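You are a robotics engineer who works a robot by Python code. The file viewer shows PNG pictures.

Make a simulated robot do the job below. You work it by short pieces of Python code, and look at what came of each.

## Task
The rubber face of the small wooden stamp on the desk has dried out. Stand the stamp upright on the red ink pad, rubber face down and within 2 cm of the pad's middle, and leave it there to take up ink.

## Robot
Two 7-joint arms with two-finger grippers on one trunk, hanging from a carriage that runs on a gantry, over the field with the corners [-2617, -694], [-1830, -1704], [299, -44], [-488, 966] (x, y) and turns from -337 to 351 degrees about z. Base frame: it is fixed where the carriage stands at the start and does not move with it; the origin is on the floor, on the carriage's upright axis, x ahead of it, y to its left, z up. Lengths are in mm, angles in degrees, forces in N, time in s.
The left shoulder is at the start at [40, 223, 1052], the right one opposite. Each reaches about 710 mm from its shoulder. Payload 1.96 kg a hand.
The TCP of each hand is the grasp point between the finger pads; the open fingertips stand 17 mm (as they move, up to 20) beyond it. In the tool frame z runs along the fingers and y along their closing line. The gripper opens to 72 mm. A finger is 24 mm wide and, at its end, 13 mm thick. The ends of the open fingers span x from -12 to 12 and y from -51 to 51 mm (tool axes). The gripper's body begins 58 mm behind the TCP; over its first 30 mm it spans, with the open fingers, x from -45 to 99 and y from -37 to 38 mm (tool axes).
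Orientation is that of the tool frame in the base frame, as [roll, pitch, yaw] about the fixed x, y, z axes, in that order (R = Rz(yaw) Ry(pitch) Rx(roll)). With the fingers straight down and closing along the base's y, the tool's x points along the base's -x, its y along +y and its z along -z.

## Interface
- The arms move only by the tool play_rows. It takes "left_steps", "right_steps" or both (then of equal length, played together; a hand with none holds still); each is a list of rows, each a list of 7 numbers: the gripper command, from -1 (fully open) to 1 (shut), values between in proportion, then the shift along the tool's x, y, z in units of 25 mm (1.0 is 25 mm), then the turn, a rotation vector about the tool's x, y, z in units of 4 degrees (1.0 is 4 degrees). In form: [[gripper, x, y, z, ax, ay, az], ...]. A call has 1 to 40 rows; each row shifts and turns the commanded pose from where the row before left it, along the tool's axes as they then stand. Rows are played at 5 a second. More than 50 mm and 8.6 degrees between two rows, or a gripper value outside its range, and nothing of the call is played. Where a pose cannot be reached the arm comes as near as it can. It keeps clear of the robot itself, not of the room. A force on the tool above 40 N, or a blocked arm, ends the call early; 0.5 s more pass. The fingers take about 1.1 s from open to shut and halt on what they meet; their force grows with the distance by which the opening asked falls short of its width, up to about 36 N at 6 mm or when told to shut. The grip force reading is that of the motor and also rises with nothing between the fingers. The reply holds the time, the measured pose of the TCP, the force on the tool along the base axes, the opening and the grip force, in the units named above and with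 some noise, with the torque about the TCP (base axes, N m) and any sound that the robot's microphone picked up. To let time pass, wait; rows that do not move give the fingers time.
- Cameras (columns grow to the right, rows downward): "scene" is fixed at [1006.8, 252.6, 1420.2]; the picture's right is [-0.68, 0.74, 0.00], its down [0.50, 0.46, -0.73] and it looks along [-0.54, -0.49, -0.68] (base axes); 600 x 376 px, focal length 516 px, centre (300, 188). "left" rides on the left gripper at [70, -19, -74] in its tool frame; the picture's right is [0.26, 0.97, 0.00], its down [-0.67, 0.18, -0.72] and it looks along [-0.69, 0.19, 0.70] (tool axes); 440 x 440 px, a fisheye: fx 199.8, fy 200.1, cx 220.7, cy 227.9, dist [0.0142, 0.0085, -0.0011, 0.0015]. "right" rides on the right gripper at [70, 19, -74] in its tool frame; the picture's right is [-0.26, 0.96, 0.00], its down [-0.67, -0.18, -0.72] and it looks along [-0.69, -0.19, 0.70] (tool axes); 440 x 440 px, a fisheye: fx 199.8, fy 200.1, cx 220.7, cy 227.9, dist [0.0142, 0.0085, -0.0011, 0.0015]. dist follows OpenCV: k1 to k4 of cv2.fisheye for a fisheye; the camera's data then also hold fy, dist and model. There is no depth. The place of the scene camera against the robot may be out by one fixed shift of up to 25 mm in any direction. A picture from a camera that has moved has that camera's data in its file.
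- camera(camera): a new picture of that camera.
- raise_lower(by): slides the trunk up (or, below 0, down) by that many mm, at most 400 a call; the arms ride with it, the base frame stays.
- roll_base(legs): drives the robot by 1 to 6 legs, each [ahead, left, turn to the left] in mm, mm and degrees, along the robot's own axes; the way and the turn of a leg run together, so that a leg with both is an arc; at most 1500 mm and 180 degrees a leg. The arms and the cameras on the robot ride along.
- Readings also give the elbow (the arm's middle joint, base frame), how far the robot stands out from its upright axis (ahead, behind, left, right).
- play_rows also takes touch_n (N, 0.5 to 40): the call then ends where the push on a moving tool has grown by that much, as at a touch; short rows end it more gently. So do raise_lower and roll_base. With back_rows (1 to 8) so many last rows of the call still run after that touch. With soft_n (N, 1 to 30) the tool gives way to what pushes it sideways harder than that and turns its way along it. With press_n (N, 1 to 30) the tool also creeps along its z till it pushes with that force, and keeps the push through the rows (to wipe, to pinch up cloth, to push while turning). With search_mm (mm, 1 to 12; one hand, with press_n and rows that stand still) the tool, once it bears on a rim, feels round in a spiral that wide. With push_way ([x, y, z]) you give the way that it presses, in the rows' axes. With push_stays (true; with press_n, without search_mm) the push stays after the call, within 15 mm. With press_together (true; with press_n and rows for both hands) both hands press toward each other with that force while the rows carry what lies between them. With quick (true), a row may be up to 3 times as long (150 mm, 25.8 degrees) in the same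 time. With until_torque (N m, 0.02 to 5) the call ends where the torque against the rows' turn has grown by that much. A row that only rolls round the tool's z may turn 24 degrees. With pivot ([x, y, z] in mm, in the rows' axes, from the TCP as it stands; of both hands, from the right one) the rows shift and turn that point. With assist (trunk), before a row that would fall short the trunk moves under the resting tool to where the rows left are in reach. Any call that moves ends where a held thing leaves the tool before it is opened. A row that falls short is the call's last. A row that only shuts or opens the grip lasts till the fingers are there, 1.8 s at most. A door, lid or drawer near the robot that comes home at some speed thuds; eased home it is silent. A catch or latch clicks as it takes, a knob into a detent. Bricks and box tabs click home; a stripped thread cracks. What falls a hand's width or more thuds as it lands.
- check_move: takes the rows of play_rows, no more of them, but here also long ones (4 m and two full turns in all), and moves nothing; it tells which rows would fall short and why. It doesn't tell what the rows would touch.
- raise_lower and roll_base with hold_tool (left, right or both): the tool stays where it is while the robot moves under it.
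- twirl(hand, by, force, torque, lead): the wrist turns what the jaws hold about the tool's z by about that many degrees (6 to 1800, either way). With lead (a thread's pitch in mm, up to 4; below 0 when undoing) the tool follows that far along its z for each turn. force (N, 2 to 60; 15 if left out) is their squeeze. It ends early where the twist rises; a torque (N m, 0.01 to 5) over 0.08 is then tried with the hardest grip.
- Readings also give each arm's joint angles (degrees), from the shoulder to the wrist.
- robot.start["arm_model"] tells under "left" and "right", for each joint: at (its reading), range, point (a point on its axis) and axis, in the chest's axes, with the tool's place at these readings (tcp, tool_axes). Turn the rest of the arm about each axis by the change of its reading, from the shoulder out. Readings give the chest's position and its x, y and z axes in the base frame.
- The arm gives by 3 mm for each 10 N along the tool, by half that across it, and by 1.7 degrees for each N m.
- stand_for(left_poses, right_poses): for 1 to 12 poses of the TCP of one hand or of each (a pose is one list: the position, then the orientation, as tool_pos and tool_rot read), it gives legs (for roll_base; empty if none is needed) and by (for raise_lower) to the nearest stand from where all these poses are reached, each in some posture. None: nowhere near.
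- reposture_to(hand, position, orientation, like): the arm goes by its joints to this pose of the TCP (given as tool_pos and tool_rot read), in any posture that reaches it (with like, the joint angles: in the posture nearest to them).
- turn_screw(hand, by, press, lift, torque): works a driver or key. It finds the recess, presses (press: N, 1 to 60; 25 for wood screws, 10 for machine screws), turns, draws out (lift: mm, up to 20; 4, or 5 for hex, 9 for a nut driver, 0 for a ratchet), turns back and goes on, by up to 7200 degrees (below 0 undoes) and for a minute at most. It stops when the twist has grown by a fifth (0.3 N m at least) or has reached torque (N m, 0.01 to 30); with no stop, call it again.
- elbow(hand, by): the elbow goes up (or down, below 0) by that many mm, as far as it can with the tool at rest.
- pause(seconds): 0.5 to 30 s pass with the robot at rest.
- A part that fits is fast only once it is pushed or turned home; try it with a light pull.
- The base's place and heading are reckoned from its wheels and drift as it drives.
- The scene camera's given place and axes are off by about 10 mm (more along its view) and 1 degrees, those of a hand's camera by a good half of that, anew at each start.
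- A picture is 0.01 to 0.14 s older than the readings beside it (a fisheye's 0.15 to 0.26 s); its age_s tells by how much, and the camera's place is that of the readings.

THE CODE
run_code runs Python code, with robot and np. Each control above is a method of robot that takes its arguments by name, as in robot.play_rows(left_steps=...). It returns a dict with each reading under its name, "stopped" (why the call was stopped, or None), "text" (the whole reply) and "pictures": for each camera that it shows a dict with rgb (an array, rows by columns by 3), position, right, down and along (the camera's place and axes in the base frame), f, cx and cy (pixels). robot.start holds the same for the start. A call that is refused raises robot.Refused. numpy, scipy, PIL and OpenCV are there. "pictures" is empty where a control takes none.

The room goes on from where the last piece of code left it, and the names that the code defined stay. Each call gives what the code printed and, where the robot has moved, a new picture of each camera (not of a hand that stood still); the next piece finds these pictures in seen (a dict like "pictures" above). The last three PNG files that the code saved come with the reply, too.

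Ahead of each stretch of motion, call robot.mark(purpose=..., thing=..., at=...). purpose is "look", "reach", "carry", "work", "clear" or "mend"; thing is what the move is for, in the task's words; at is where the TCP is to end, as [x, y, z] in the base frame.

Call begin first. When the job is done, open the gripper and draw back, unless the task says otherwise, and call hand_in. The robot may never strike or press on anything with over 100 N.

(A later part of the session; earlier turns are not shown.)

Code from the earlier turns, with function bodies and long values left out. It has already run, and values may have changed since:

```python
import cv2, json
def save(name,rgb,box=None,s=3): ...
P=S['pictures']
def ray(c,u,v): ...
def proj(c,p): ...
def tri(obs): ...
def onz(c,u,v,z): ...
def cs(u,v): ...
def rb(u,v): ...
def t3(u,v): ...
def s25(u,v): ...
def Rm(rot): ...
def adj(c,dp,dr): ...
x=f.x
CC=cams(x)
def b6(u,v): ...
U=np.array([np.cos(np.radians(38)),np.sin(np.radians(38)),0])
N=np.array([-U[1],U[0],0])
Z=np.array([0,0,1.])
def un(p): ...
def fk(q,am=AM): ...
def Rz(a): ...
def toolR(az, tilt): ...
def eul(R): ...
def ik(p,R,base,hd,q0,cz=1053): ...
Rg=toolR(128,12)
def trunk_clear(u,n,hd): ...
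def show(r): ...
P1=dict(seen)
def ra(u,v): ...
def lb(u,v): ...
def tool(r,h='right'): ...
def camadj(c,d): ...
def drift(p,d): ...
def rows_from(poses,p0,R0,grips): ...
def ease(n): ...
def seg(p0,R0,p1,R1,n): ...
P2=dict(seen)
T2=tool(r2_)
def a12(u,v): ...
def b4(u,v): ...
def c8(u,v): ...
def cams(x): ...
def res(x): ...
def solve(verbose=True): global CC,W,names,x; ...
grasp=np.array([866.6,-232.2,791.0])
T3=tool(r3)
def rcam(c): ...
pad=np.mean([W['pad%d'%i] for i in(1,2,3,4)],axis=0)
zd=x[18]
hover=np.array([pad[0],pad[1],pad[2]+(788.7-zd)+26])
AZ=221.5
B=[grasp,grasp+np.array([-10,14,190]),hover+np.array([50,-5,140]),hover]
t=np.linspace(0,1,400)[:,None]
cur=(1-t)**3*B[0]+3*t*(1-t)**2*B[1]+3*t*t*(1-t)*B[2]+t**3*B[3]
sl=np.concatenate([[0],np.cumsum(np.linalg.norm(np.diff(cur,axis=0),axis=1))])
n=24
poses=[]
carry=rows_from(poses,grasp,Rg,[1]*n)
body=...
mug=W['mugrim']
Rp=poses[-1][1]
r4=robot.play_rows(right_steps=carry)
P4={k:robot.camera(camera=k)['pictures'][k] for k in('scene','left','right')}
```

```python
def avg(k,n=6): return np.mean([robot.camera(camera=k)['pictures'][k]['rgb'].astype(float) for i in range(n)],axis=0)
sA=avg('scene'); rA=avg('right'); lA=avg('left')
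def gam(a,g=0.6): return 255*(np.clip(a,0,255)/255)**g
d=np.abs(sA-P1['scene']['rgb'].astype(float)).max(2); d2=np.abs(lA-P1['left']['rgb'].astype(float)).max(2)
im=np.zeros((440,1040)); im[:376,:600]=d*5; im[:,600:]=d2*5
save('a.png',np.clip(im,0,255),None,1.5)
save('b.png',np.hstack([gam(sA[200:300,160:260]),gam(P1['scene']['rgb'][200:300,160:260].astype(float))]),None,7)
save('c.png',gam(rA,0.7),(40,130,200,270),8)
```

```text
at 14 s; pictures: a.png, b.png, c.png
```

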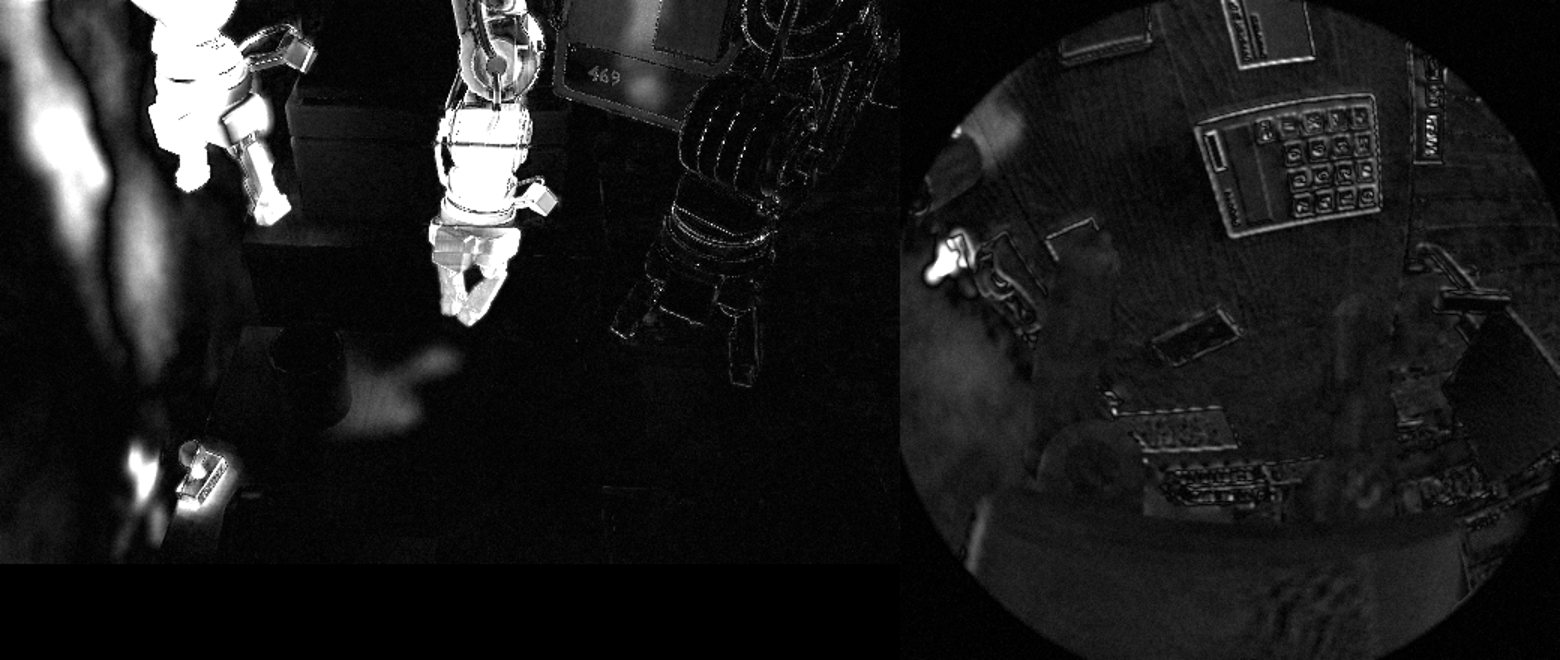

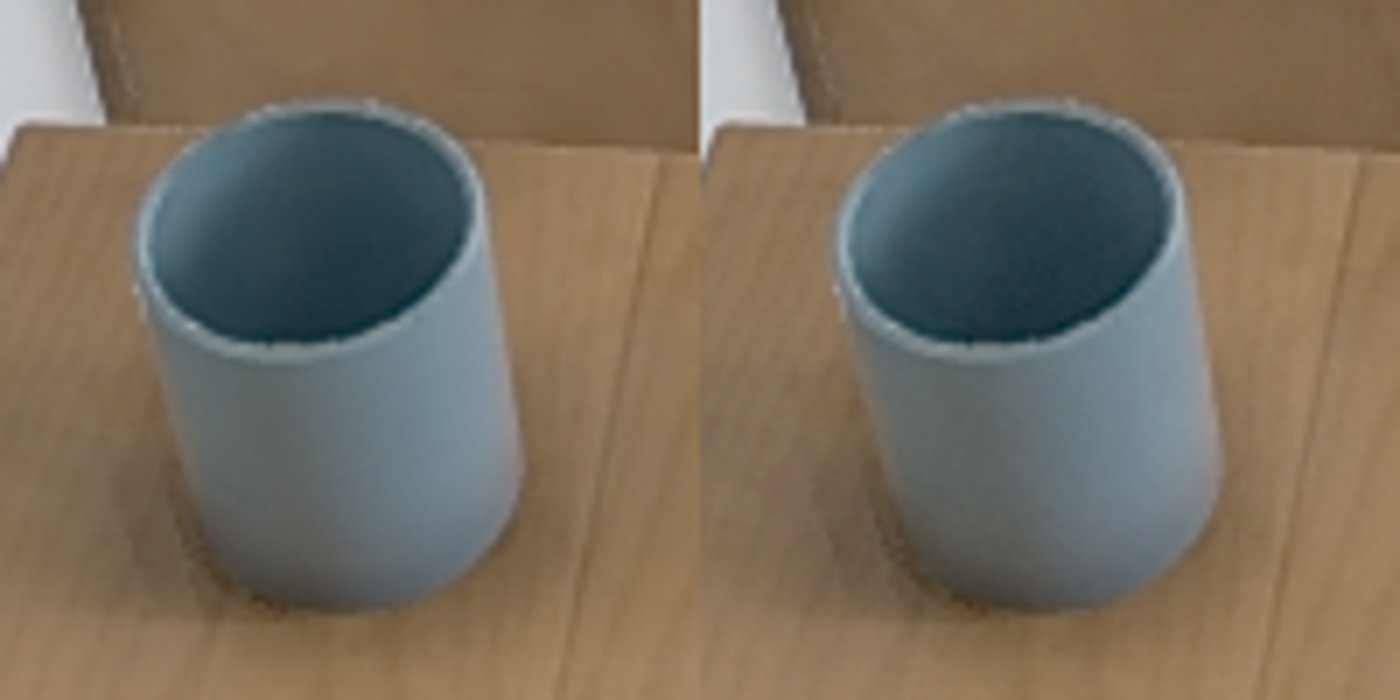

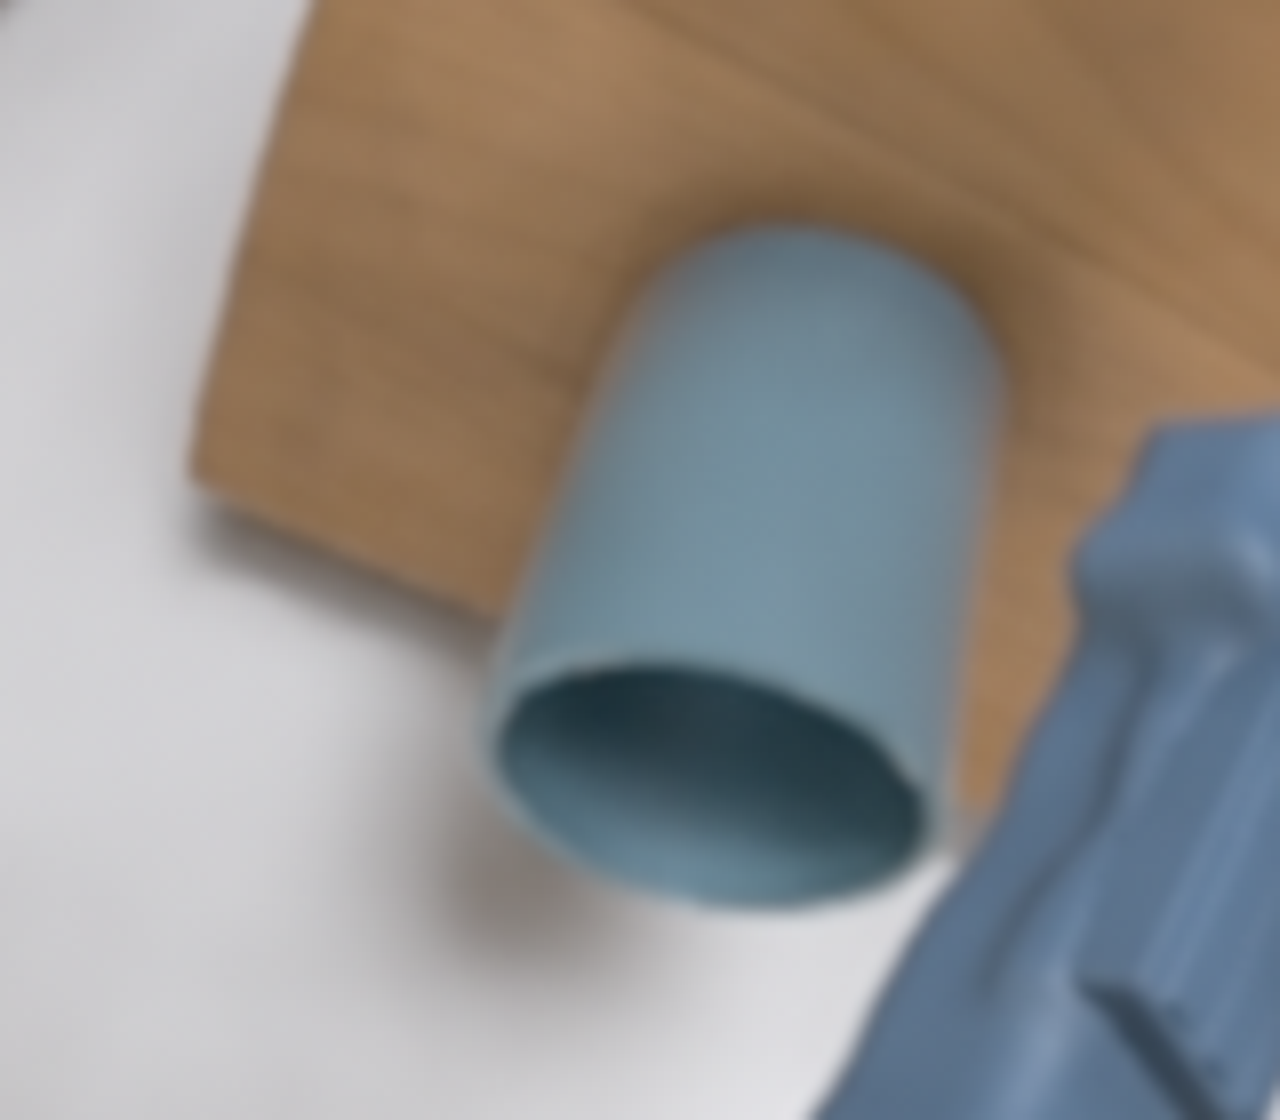

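```python
o=P1['left']['rgb'].astype(float)
save('a.png',np.hstack([gam(lA[235:300,115:180],0.8),gam(o[235:300,115:180],0.8)]),None,11)
save('b.png',np.hstack([gam(lA[130:250,10:120],0.8),gam(o[130:250,10:120],0.8)]),None,7)
d=np.abs(cv2.GaussianBlur(sA-P['scene']['rgb'].astype(float),(0,0),0.8)).max(2)
save('c.png',np.clip(d*12,0,255),None,2.5)
```

```text
at 14 s; pictures: a.png, b.png, c.png
```

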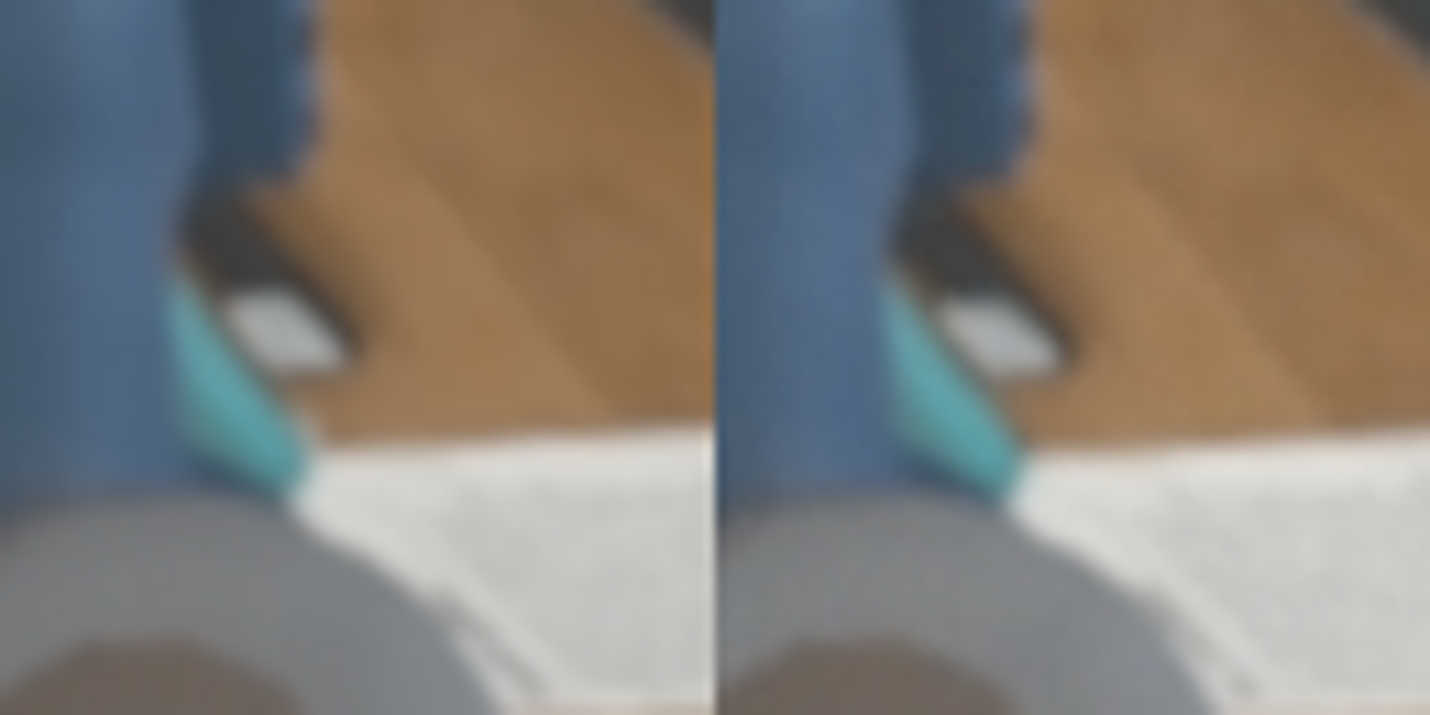

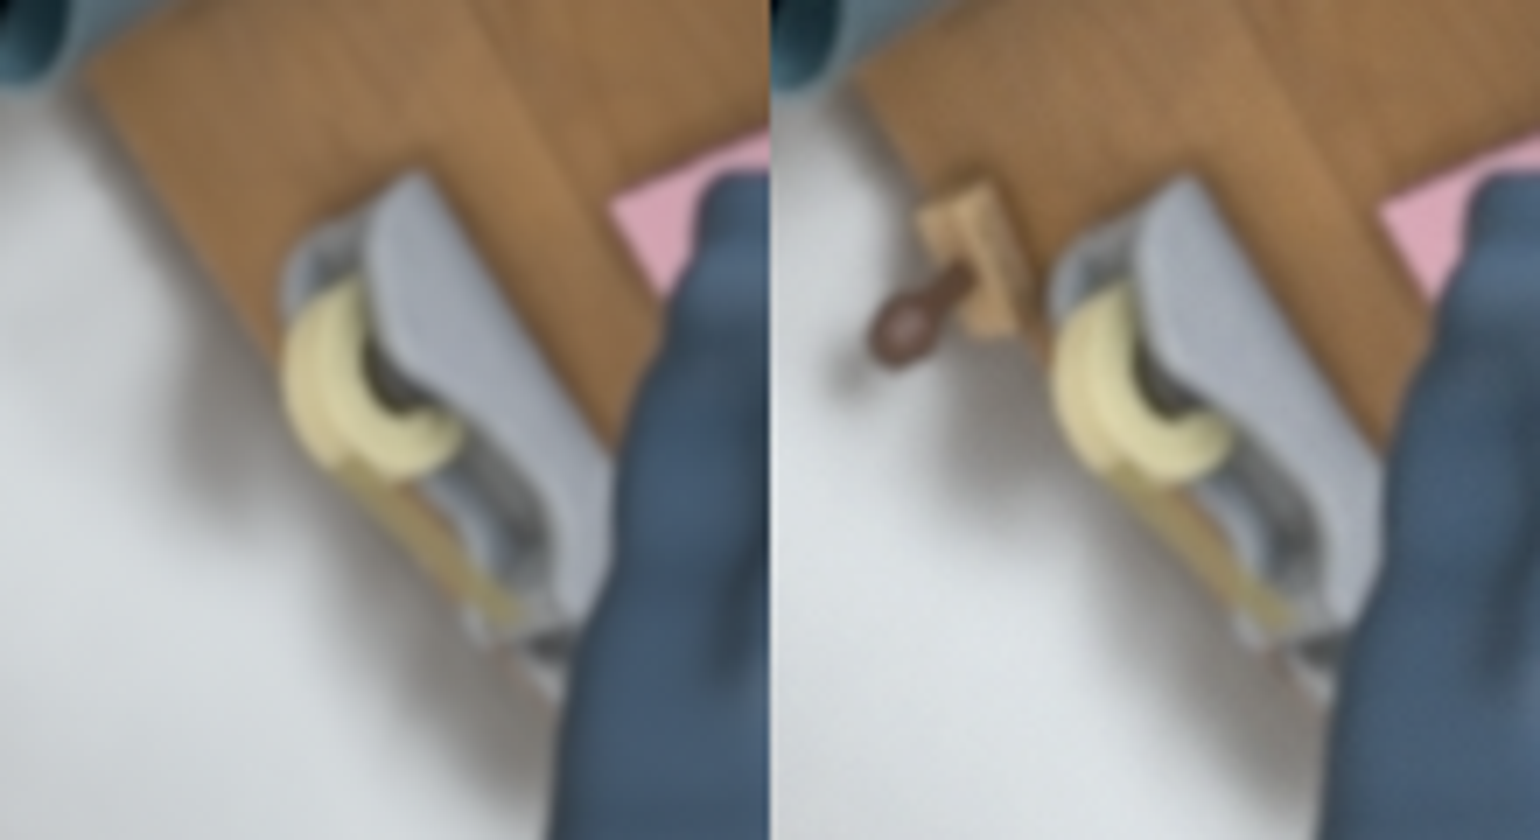

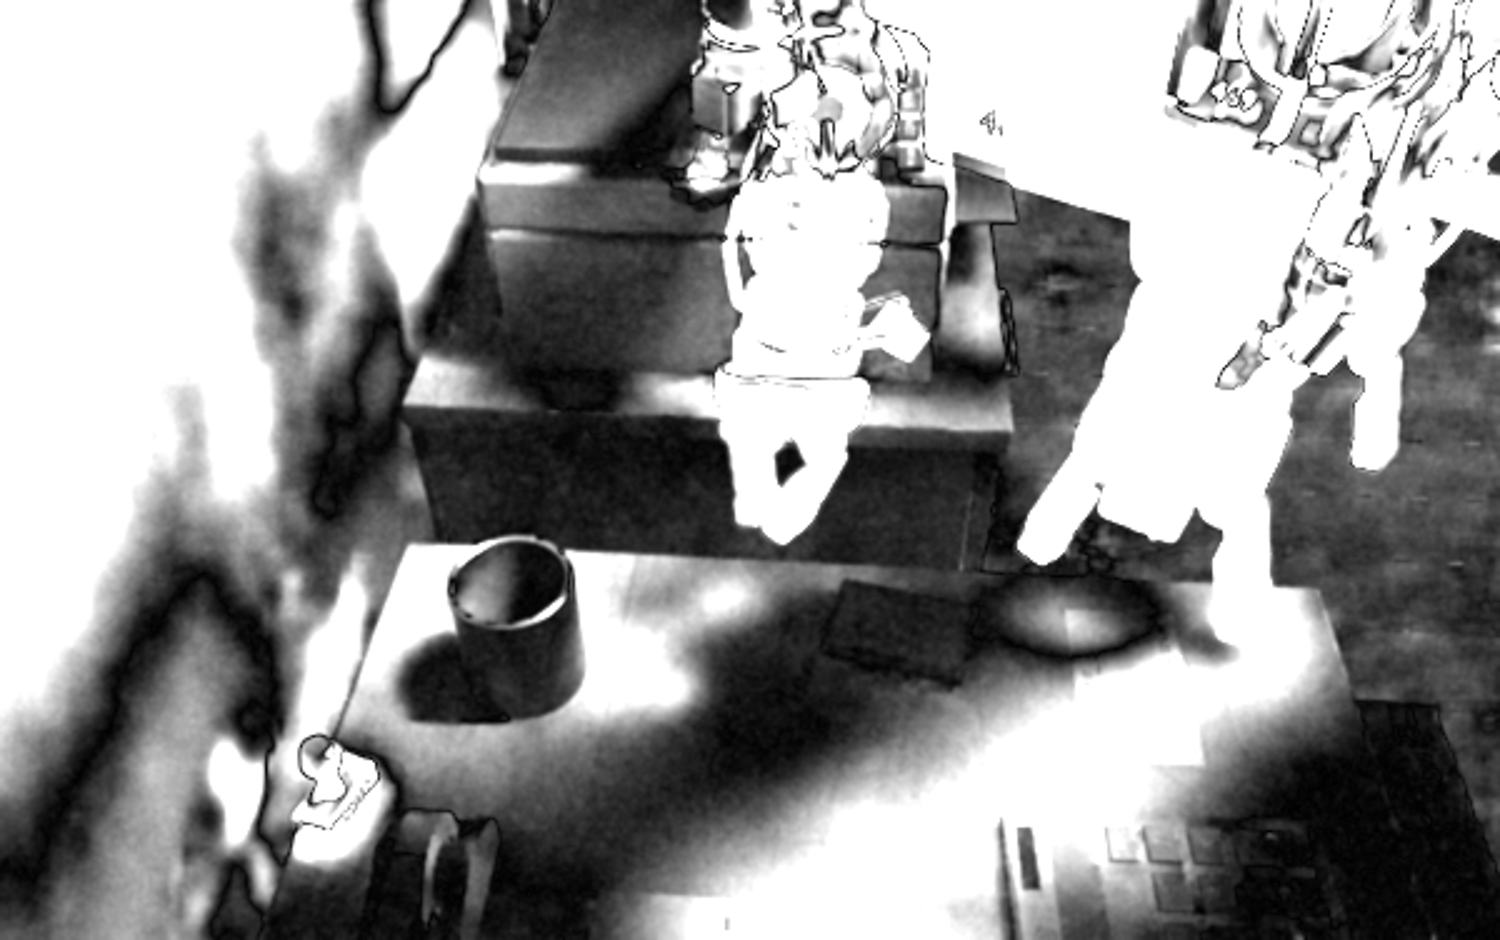

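```python
def UN(u,n,z): return u*U+n*N+z*Z
T4=tool(r4)
look=UN(232,-580,965); Rl=toolR(128,-25)
n=14
rows=rows_from(seg(T4[0],T4[1],look,Rl,n),T4[0],T4[1],[-1]*n)
print(np.max(np.linalg.norm(np.array(rows)[:,4:],axis=1))*4)
print(robot.check_move(right_steps=rows)['text'])
q,e,k=ik(look,Rl,[283.3,-37.7],9.8,np.array(r4['right_joint angles']),1137.2); print(q,e,[un(a) for a in k])
```

```text
7.332730800753454
every row is in reach
[170.    26.05 -31.76 135.08   6.63 -44.45  23.94] 0.004463459290895225 [array([ 160.67, -362.18, 1137.2 ]), array([ 130.05, -419.29, 1137.2 ]), array([ 124.6 , -455.31, 1206.45]), array([ 125.11, -561.32, 1357.41]), array([ 212.23, -633.75, 1185.42]), array([ 231.94, -653.11, 1121.79]), array([ 231.96, -629.86, 1071.95])]
at 14 s; pictures: scene
```

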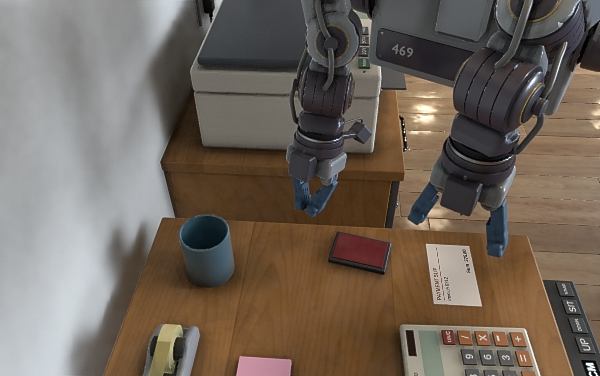

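```python
robot.mark(purpose="look",thing="the fallen wooden stamp",at=[float(v) for v in look])
r5=robot.play_rows(right_steps=rows); show(r5)
P5={'right':robot.camera(camera='right')['pictures']['right']}; rA5=avg('right')
save('a.png',gam(rA5,0.8),None,3)
```

```text
stopped None
time_s 17.8
right_tool_pos [540.4, -316.1, 965.6]
right_tool_rot [-179.8, -25.0, 127.7]
right_wrist_force [-0.3, 0.5, 0.1]
right_moment [0.02, -0.02, 0.0]
right_width 71.9
right_finger_force 0.0
right_joint angles [169.0, 24.2, -33.3, 134.9, 3.7, -44.9, 24.3]
right_elbow [448.8, -355.7, 1358.9]
left_tool_pos [613.1, 126.7, 1022.9]
robot x, y, heading [285.0, -39.5, 9.7]
chest position [283.0, -37.4, 1136.7]
EXTRA right joints allow a turn about the tool's z of [140.0, -200.0]
at 18 s; pictures: scene, right, a.png
```

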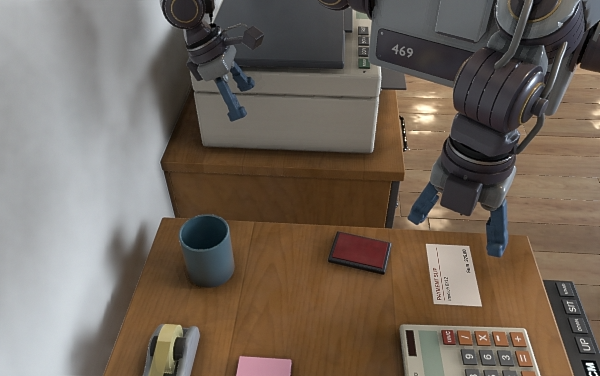

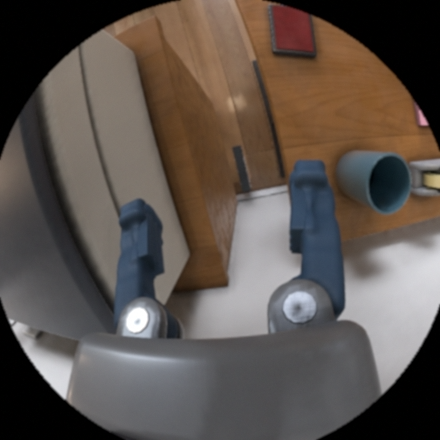

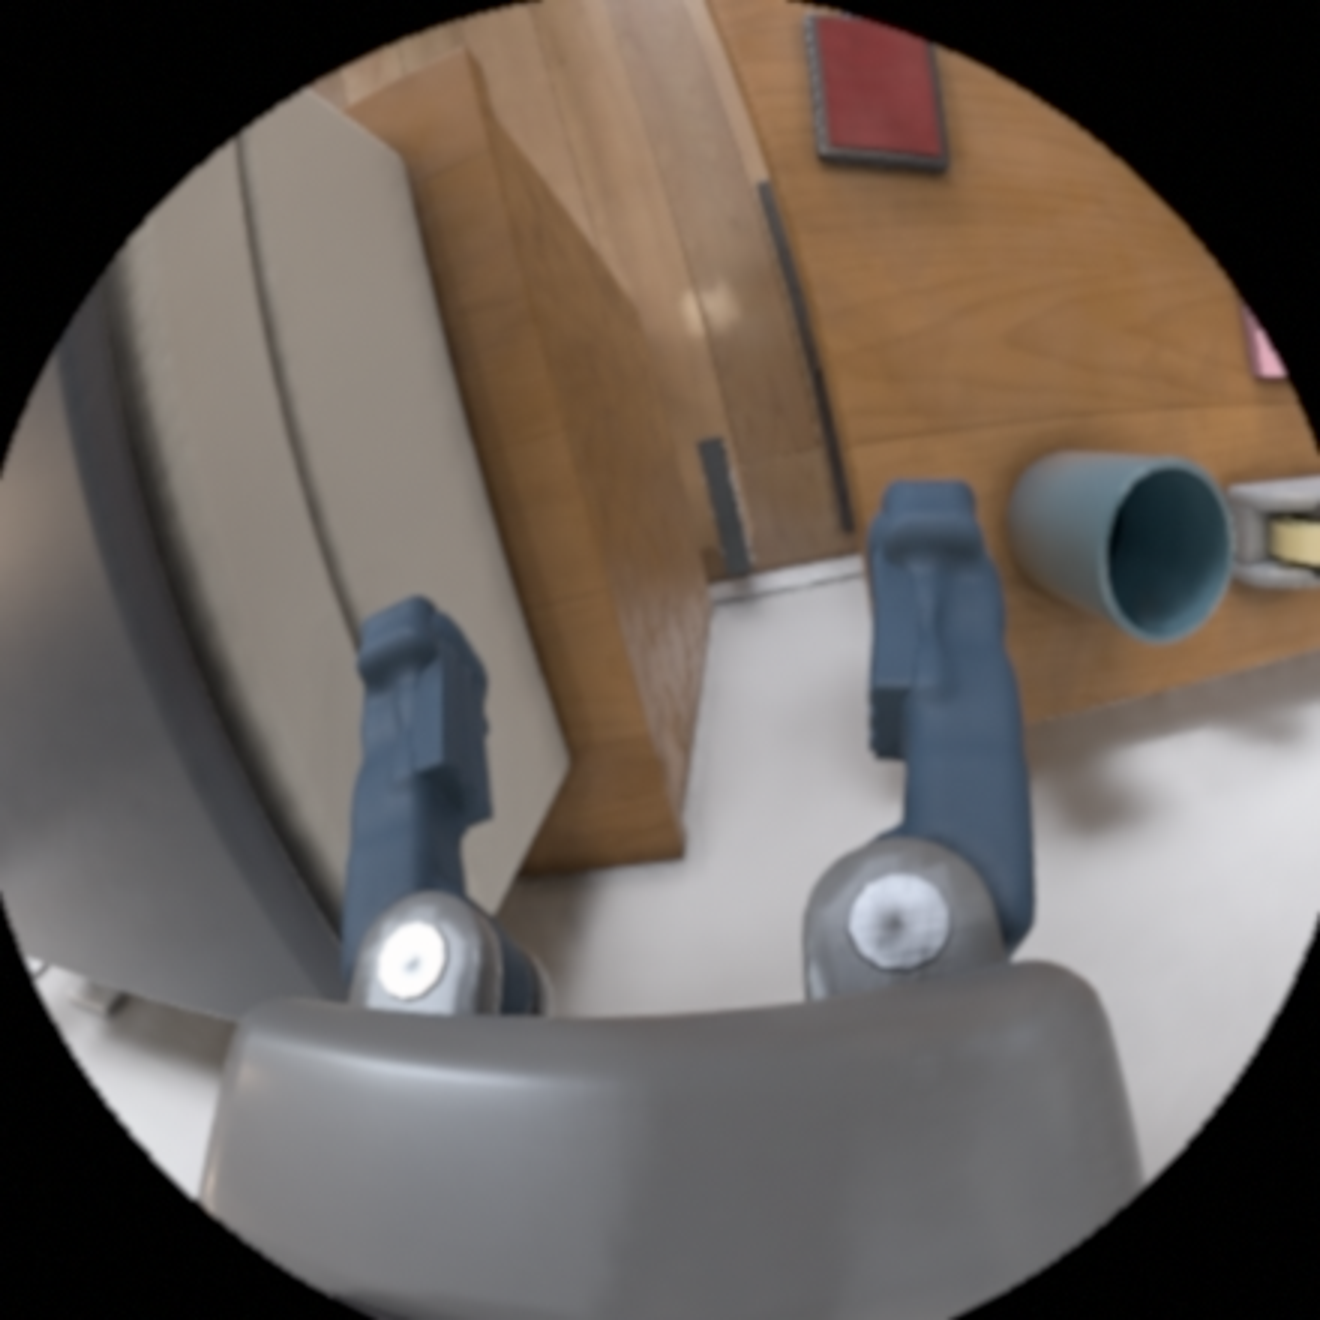

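```python
rA5=avg('right',12)
save('a.png',gam(rA5,0.9),(160,0,300,210),6)
save('b.png',gam(rA5,0.45),(330,135,440,230),11)
c5=rcam(P5['right'])
for uv in[(710,440),(738,572),(710,305),(765,185),(848,530),(540,10),(700,5),(640,300)]: print(uv,un(onz(c5,*t3(*uv),0)))
```

```text
(710, 440) [ 216.6  -510.27    0.  ]
(738, 572) [ 213.67 -747.31    0.  ]
(710, 305) [ 272.28 -277.43    0.  ]
(765, 185) [420.38 -73.31   0.  ]
(848, 530) [ 419.89 -710.38    0.  ]
(540, 10) [126.94 475.17   0.  ]
(700, 5) [418.16 368.16   0.  ]
(640, 300) [ 159.15 -237.65    0.  ]
at 18 s; pictures: a.png, b.png
```

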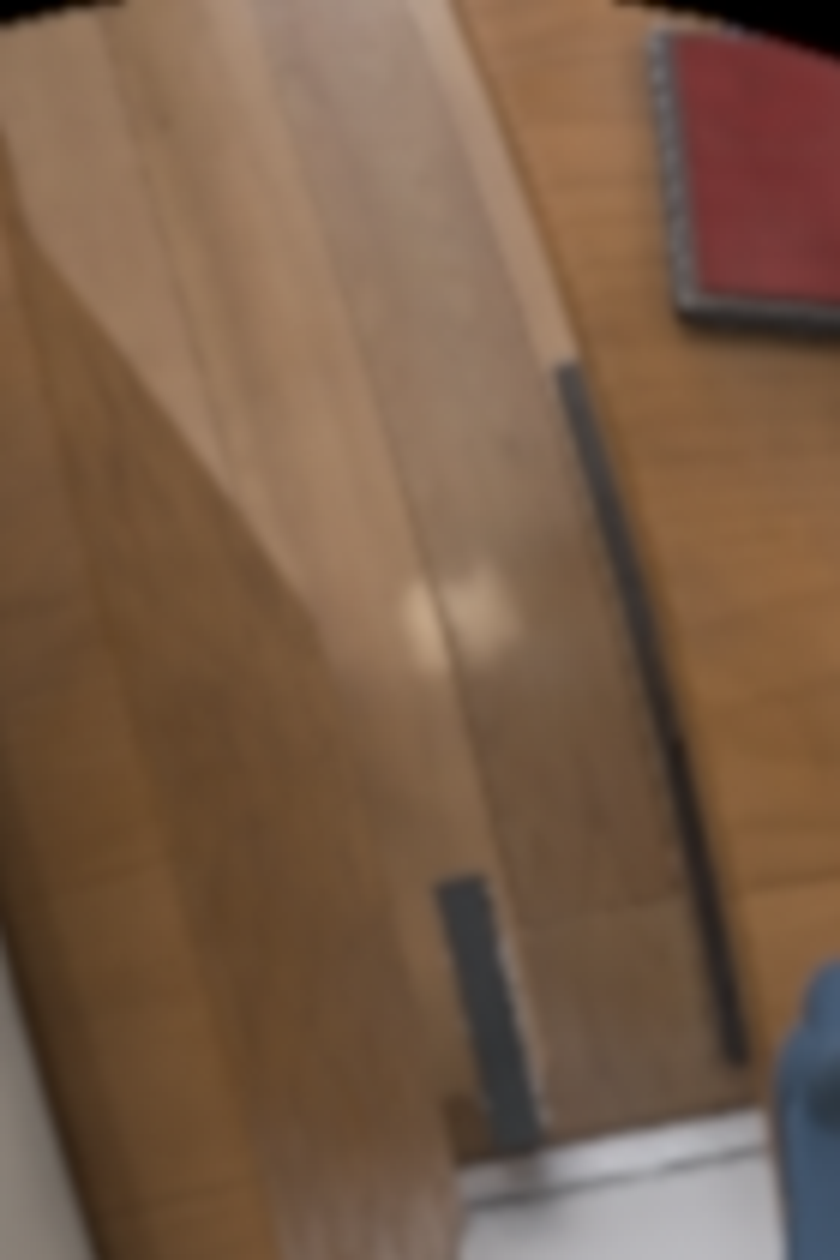

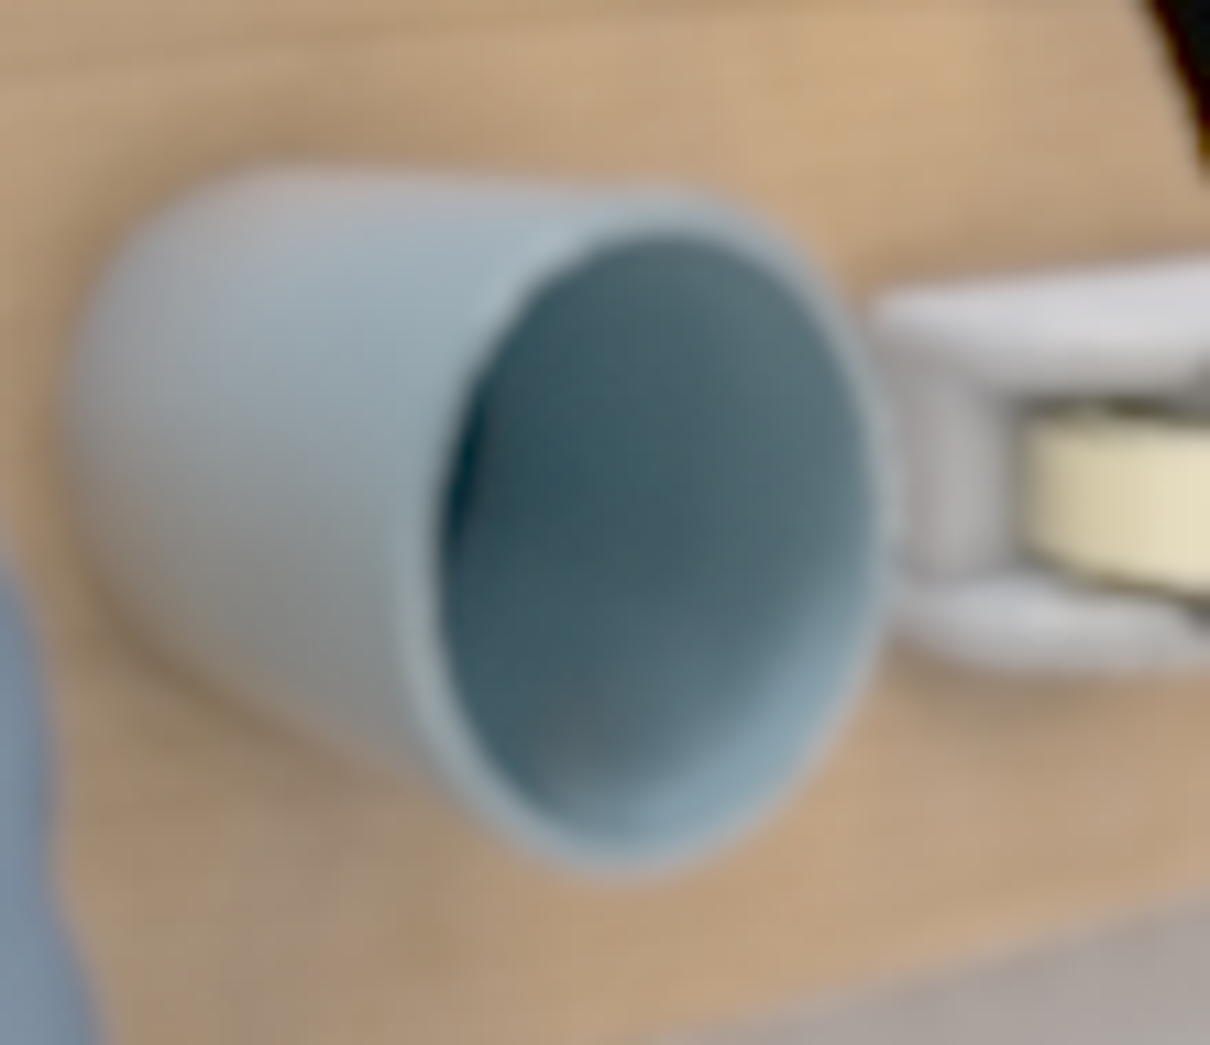

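```python
def hcam(c,i):
    c=camadj(c,x[6*i:6*i+6]); c['f']*=1+x[23+i]/100
    if 'fy' in c: c['fy']*=1+x[23+i]/100
    return c
def rect(c,img,z,ur,nr,s=1.0):
    uu,nn=np.meshgrid(np.arange(ur[0],ur[1],1/s),np.arange(nr[1],nr[0],-1/s))
    p=uu[...,None]*U+nn[...,None]*N+z*Z-c['position']
    X,Y,Zz=p@c['right'],p@c['down'],p@c['along']
    if c.get('model')=='fisheye':
        r=np.hypot(X,Y);t=np.arctan2(r,Zz);k=c['dist'];td=t*(1+k[0]*t**2+k[1]*t**4+k[2]*t**6+k[3]*t**8)
        a=c['cx']+c['f']*td*X/r;b=c['cy']+c['fy']*td*Y/r
    else: a=c['cx']+c['f']*X/Zz;b=c['cy']+c['f']*Y/Zz
    o=cv2.remap(np.asarray(img,np.float32),(a-0.5).astype(np.float32),(b-0.5).astype(np.float32),cv2.INTER_CUBIC)
    o=np.clip(o,0,255).astype(np.uint8).copy()
    for u in range(int(np.ceil(ur[0]/200))*200,ur[1],200): cv2.putText(o,str(u),(int((u-ur[0])*s),12),0,0.45,(0,255,0),1)
    for n in range(int(np.ceil(nr[0]/200))*200,nr[1],200): cv2.putText(o,str(n),(0,int((nr[1]-n)*s)),0,0.45,(0,255,0),1)
    return o
a=dict(z=745,ur=(280,1600),nr=(-850,0),s=0.6)
im=np.vstack([np.hstack([rect(hcam(P1['right'],2),P1['right']['rgb'],**a),rect(hcam(P4['right'],2),rA,**a)]),np.hstack([rect(hcam(P1['left'],1),P1['left']['rgb'],**a),rect(hcam(P4['left'],1),lA,**a)])])
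save('a.png',im,None,1)
```

```text
at 18 s; pictures: a.png
```

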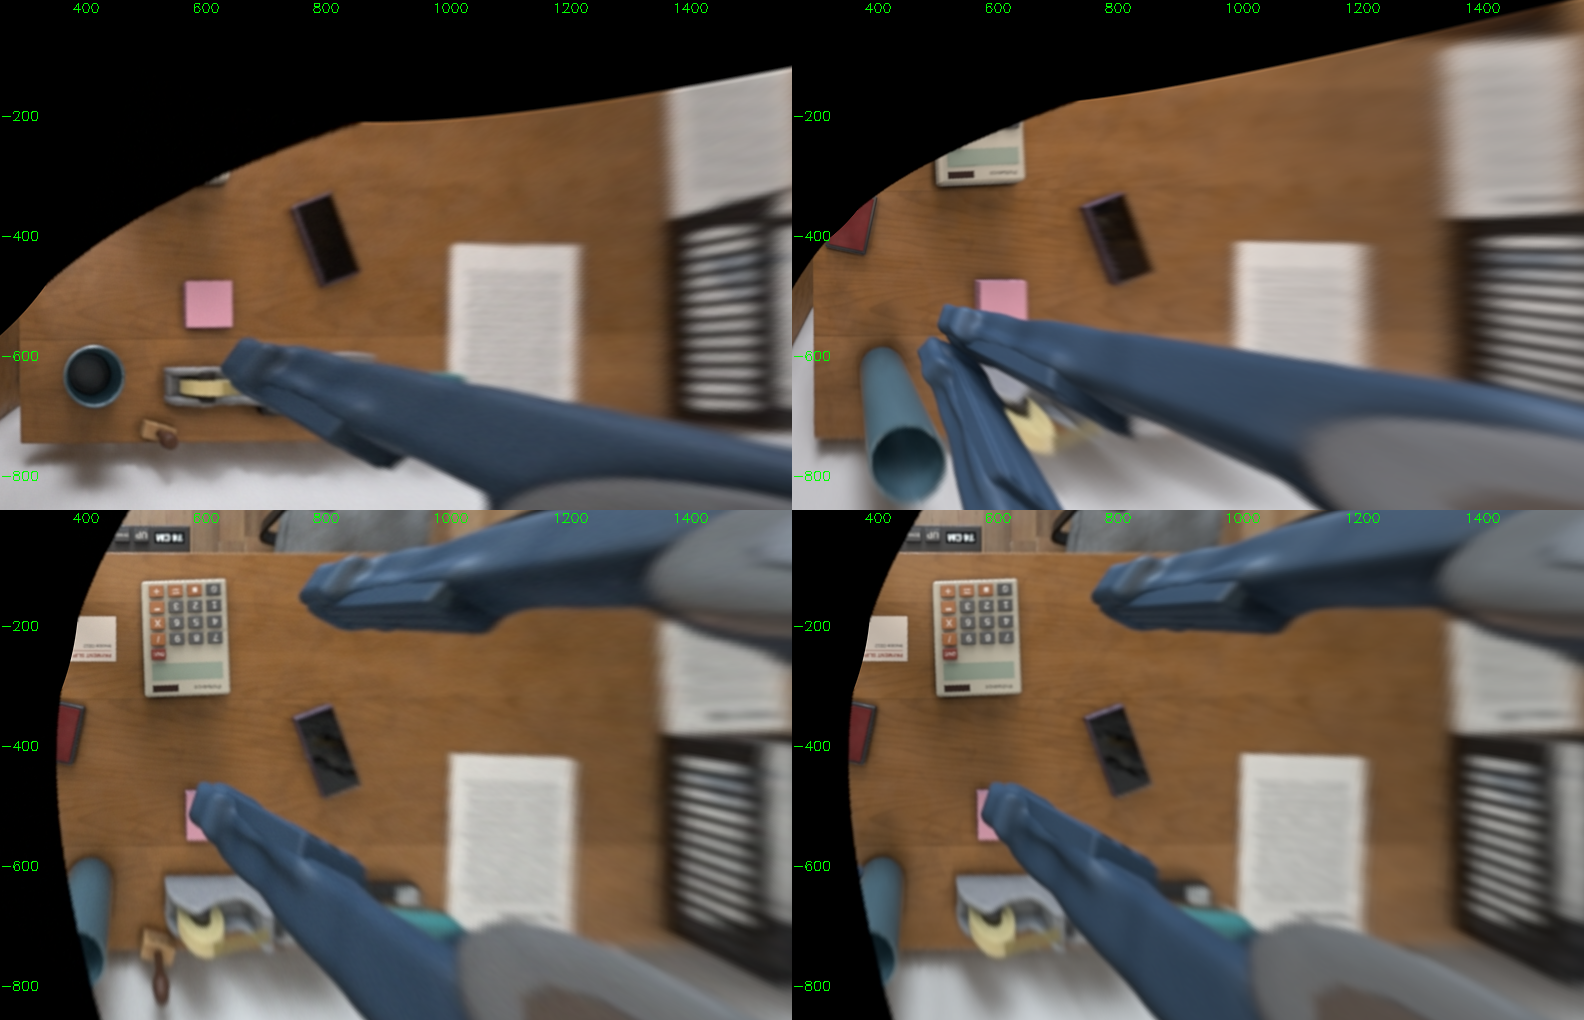

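```python
def cam_at(p,R):
    c=dict(P2['right']); M=R@T2[1].T
    c['position']=p+M@(c['position']-T2[0])
    for k in('right','down','along'): c[k]=M@c[k]
    return rcam(c)
look2=UN(540,-660,1000); Rl2=toolR(215,0)
c=cam_at(look2,Rl2)
for u in(600,700,800,900,1000,1200): print(u,[proj(c,UN(u,n,745)).round().tolist() for n in(-560,-650,-734)])
n=18
rows=rows_from(seg(look,Rl,look2,Rl2,n),look,Rl,[-1]*n)
print(np.max(np.linalg.norm(np.array(rows)[:,4:],axis=1))*4)
print(robot.check_move(right_steps=rows)['text'])
```

```text
600 [[291.0, 127.0], [239.0, 139.0], [191.0, 153.0]]
700 [[297.0, 176.0], [252.0, 186.0], [211.0, 197.0]]
800 [[300.0, 214.0], [261.0, 222.0], [225.0, 230.0]]
900 [[301.0, 241.0], [267.0, 248.0], [236.0, 255.0]]
1000 [[300.0, 262.0], [271.0, 268.0], [244.0, 273.0]]
1200 [[300.0, 290.0], [277.0, 294.0], [255.0, 298.0]]
7.454689549674505
every row is in reach
at 18 s; pictures: scene
```

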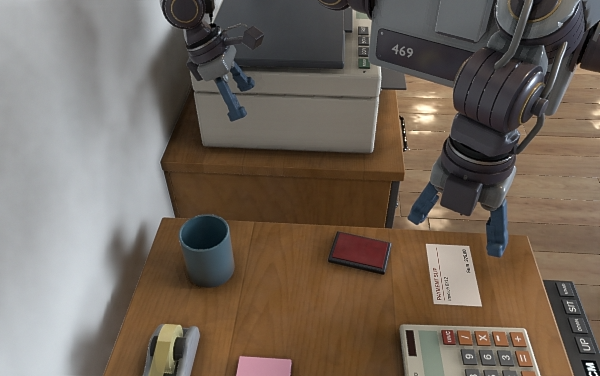

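```python
robot.mark(purpose="look",thing="the fallen wooden stamp",at=[float(v) for v in look2])
r6=robot.play_rows(right_steps=rows); show(r6)
P6={'right':robot.camera(camera='right')['pictures']['right']}; rA6=avg('right',8)
save('a.png',gam(rA6,0.85),(100,20,400,320),4.5)
```

```text
stopped None
time_s 21.9
right_tool_pos [832.6, -188.5, 1001.5]
right_tool_rot [-179.9, 0.1, -145.3]
right_wrist_force [-0.1, 0.5, 0.0]
right_moment [-0.03, -0.02, 0.02]
right_width 71.9
right_finger_force 0.0
right_joint angles [127.9, -0.9, -10.0, 66.0, -17.5, -61.2, -14.9]
right_elbow [580.8, -210.8, 1273.7]
left_tool_pos [613.1, 126.8, 1022.9]
robot x, y, heading [285.0, -39.5, 9.7]
chest position [283.0, -37.4, 1137.5]
EXTRA right joints allow a turn about the tool's z of [260.0, -210.0]
at 22 s; pictures: scene, right, a.png
```

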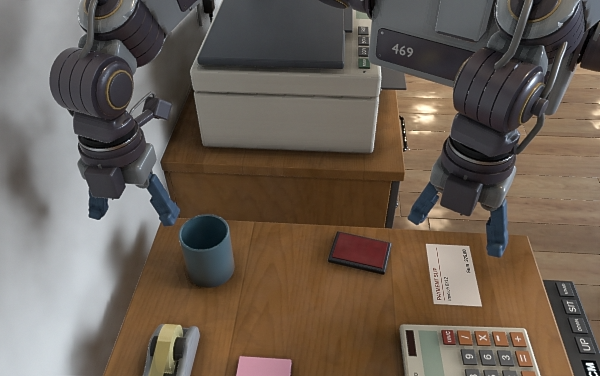

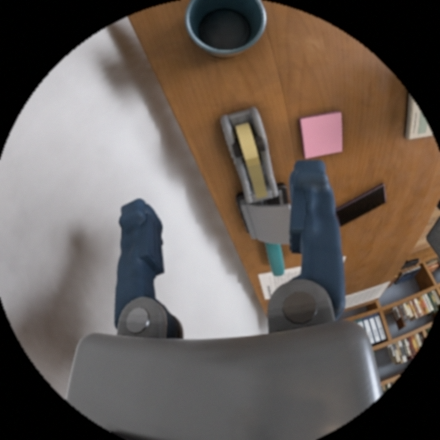

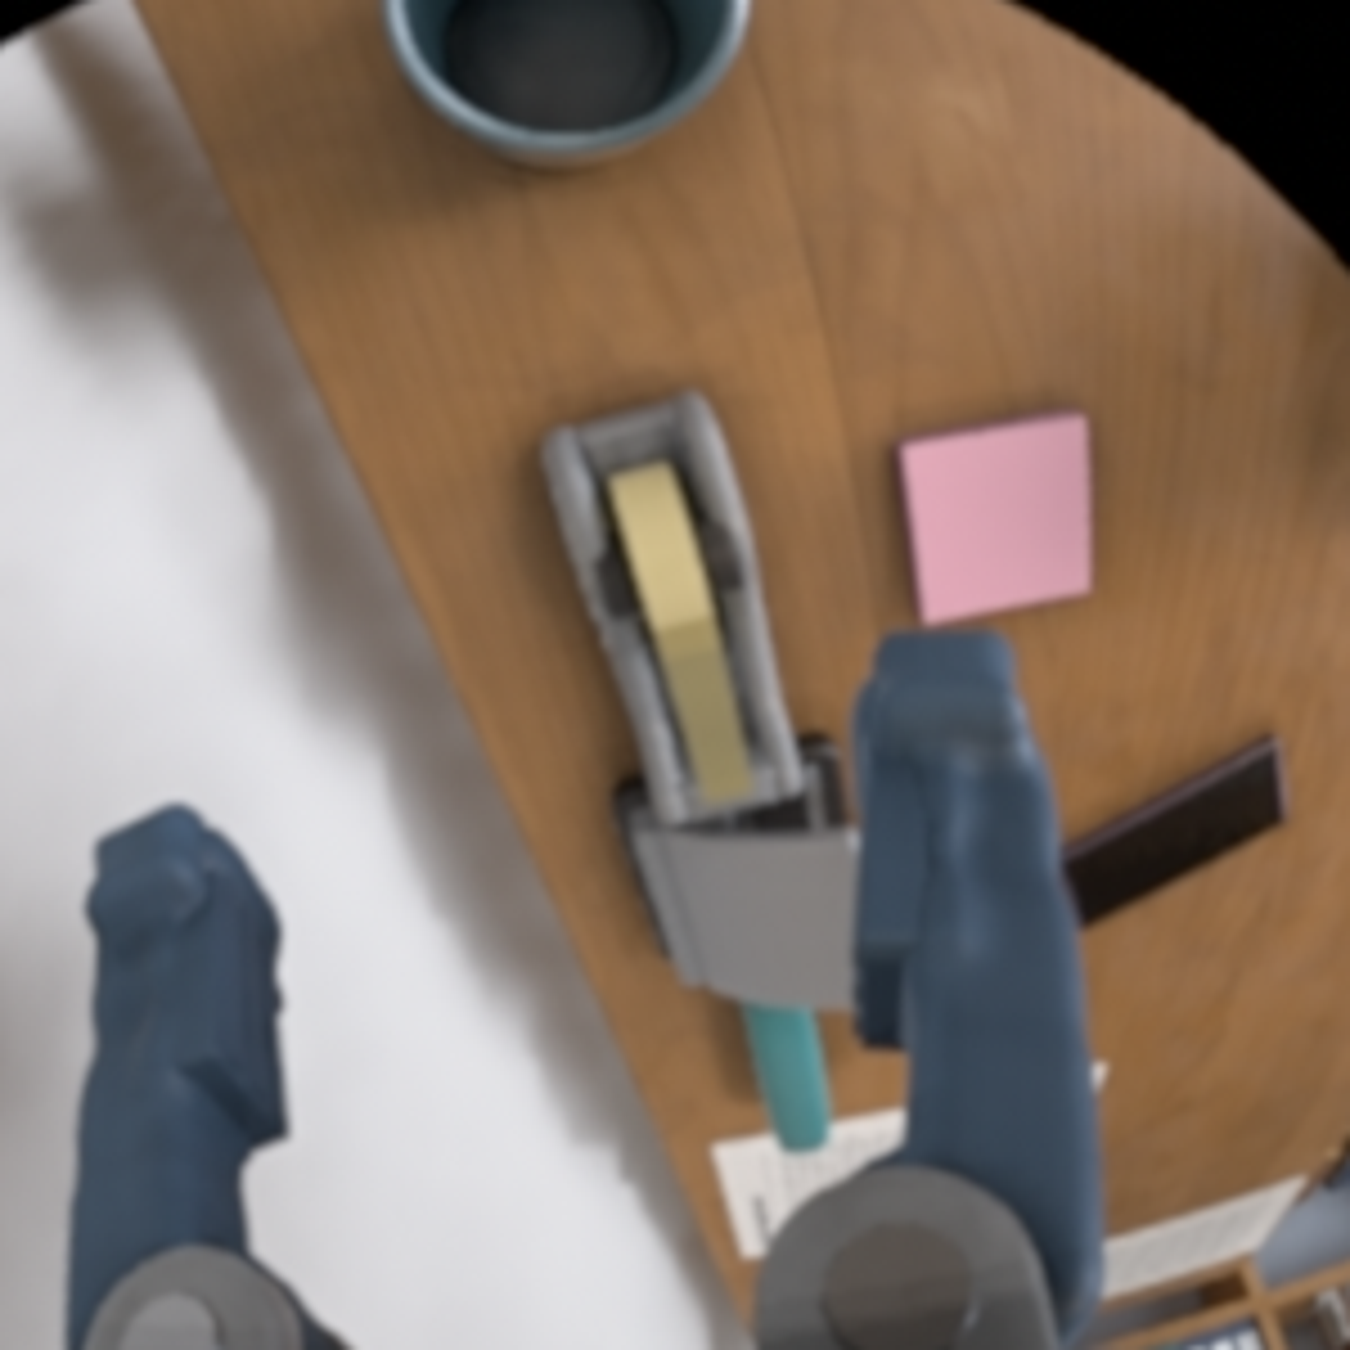

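```python
l4=hcam(P4['left'],1)
for nme,a,b in[('arm front',(1035,765),(1075,600)),('arm rear',(1188,738),(1220,600)),('back low far',(1100,835),(1088,770)),('back top far',(1180,1030),(1178,968)),('seat corner',(1145,635),(1155,538)),('back low near',(1195,702),(1212,612))]:
    p,e=tri([(CC['l'],*t3(*a)),(l4,*t3(*b))]); print(nme,un(p),e)
def leg_to(r,u,n,hd):
    b=np.array(r['chest position']); b[2]=0; h0=r['robot x, y, heading'][2]; th=hd-h0
    D=Rz(-h0-th/2)@(UN(u,n,0)-b); k=np.sinc(th/360)
    return [float(D[0]/k),float(D[1]/k),float(th)]
def sweep(r,leg,ps,m=8):
    b=np.array(r['chest position']); b[2]=0; h0=r['robot x, y, heading'][2]
    for s in np.linspace(0,1,m+1):
        th=leg[2]*s; bb=b+Rz(h0+th/2)@np.array([leg[0],leg[1],0])*s*np.sinc(th/360)
        print(round(s,2),un(bb)[:2].round(),[un(bb+Rz(th)@(np.array(p)-b)).round().tolist() for p in ps])
leg=leg_to(r6,185,540,-32); print(leg)
sweep(r6,leg,[r6['right_tool_pos'],r6['left_tool_pos'],r6['left_elbow']])
```

```text
arm front [916.13  87.22 639.71] [0.15 0.15]
arm rear [923.17 291.36 666.97] [0.76 0.76]
back low far [1438.42  327.72  540.43] [1.09 1.09]
back top far [1430.42  344.77  947.23] [3.15 3.15]
seat corner [1003.03  379.16  434.7 ] [0.06 0.06]
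back low near [1052.55  423.58  553.01] [6.7 6.7]
[-585.1849786698035, 485.7605678922416, -41.7]
0.0 [ 200. -204.] [[540.0, -661.0, 1002.0], [561.0, -278.0, 1023.0], [459.0, -89.0, 1365.0]]
0.12 [ 168. -114.] [[466.0, -601.0, 1001.0], [521.0, -220.0, 1023.0], [436.0, -23.0, 1365.0]]
0.25 [145. -22.] [[397.0, -533.0, 1001.0], [487.0, -160.0, 1023.0], [420.0, 44.0, 1365.0]]
0.38 [130.  72.] [[334.0, -460.0, 1001.0], [458.0, -97.0, 1023.0], [410.0, 113.0, 1365.0]]
0.5 [124. 167.] [[279.0, -382.0, 1002.0], [435.0, -31.0, 1023.0], [407.0, 182.0, 1365.0]]
0.62 [126. 262.] [[231.0, -299.0, 1002.0], [419.0, 37.0, 1023.0], [409.0, 251.0, 1365.0]]
0.75 [138. 356.] [[191.0, -211.0, 1002.0], [408.0, 106.0, 1023.0], [418.0, 320.0, 1365.0]]
0.88 [157. 449.] [[158.0, -121.0, 1001.0], [404.0, 175.0, 1023.0], [433.0, 388.0, 1365.0]]
1.0 [185. 540.] [[135.0, -28.0, 1002.0], [406.0, 245.0, 1023.0], [454.0, 454.0, 1365.0]]
at 22 s; pictures: none, as the robot has not moved
```

```python
robot.mark(purpose="mend",thing="the fallen wooden stamp",at=[float(v) for v in UN(135,-28,1002)])
r7=robot.roll_base(legs=[leg]); show(r7)
P7={k:robot.camera(camera=k)['pictures'][k] for k in('scene','left','right')}
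sA7=avg('scene',4); rA7=avg('right',8); lA7=avg('left',8)
save('a.png',sA7,None,2.5); save('b.png',gam(lA7,0.9),None,3); save('c.png',gam(rA7,0.9),None,3)
```

```text
stopped None
time_s 26.2
right_tool_pos [129.5, 64.9, 1001.4]
right_tool_rot [-179.8, 0.1, 174.9]
right_wrist_force [0.8, 0.7, -0.1]
right_moment [-0.01, 0.01, 0.03]
right_width 71.9
right_finger_force 0.0
right_joint angles [128.0, -0.9, -10.0, 66.0, -17.5, -61.1, -14.9]
right_elbow [-79.3, 210.8, 1276.1]
left_tool_pos [162.6, 449.4, 1021.5]
robot x, y, heading [-196.1, 532.8, -30.0]
chest position [-196.3, 534.7, 1137.4]
at 26 s; pictures: scene, right, left, a.png, b.png, c.png
```

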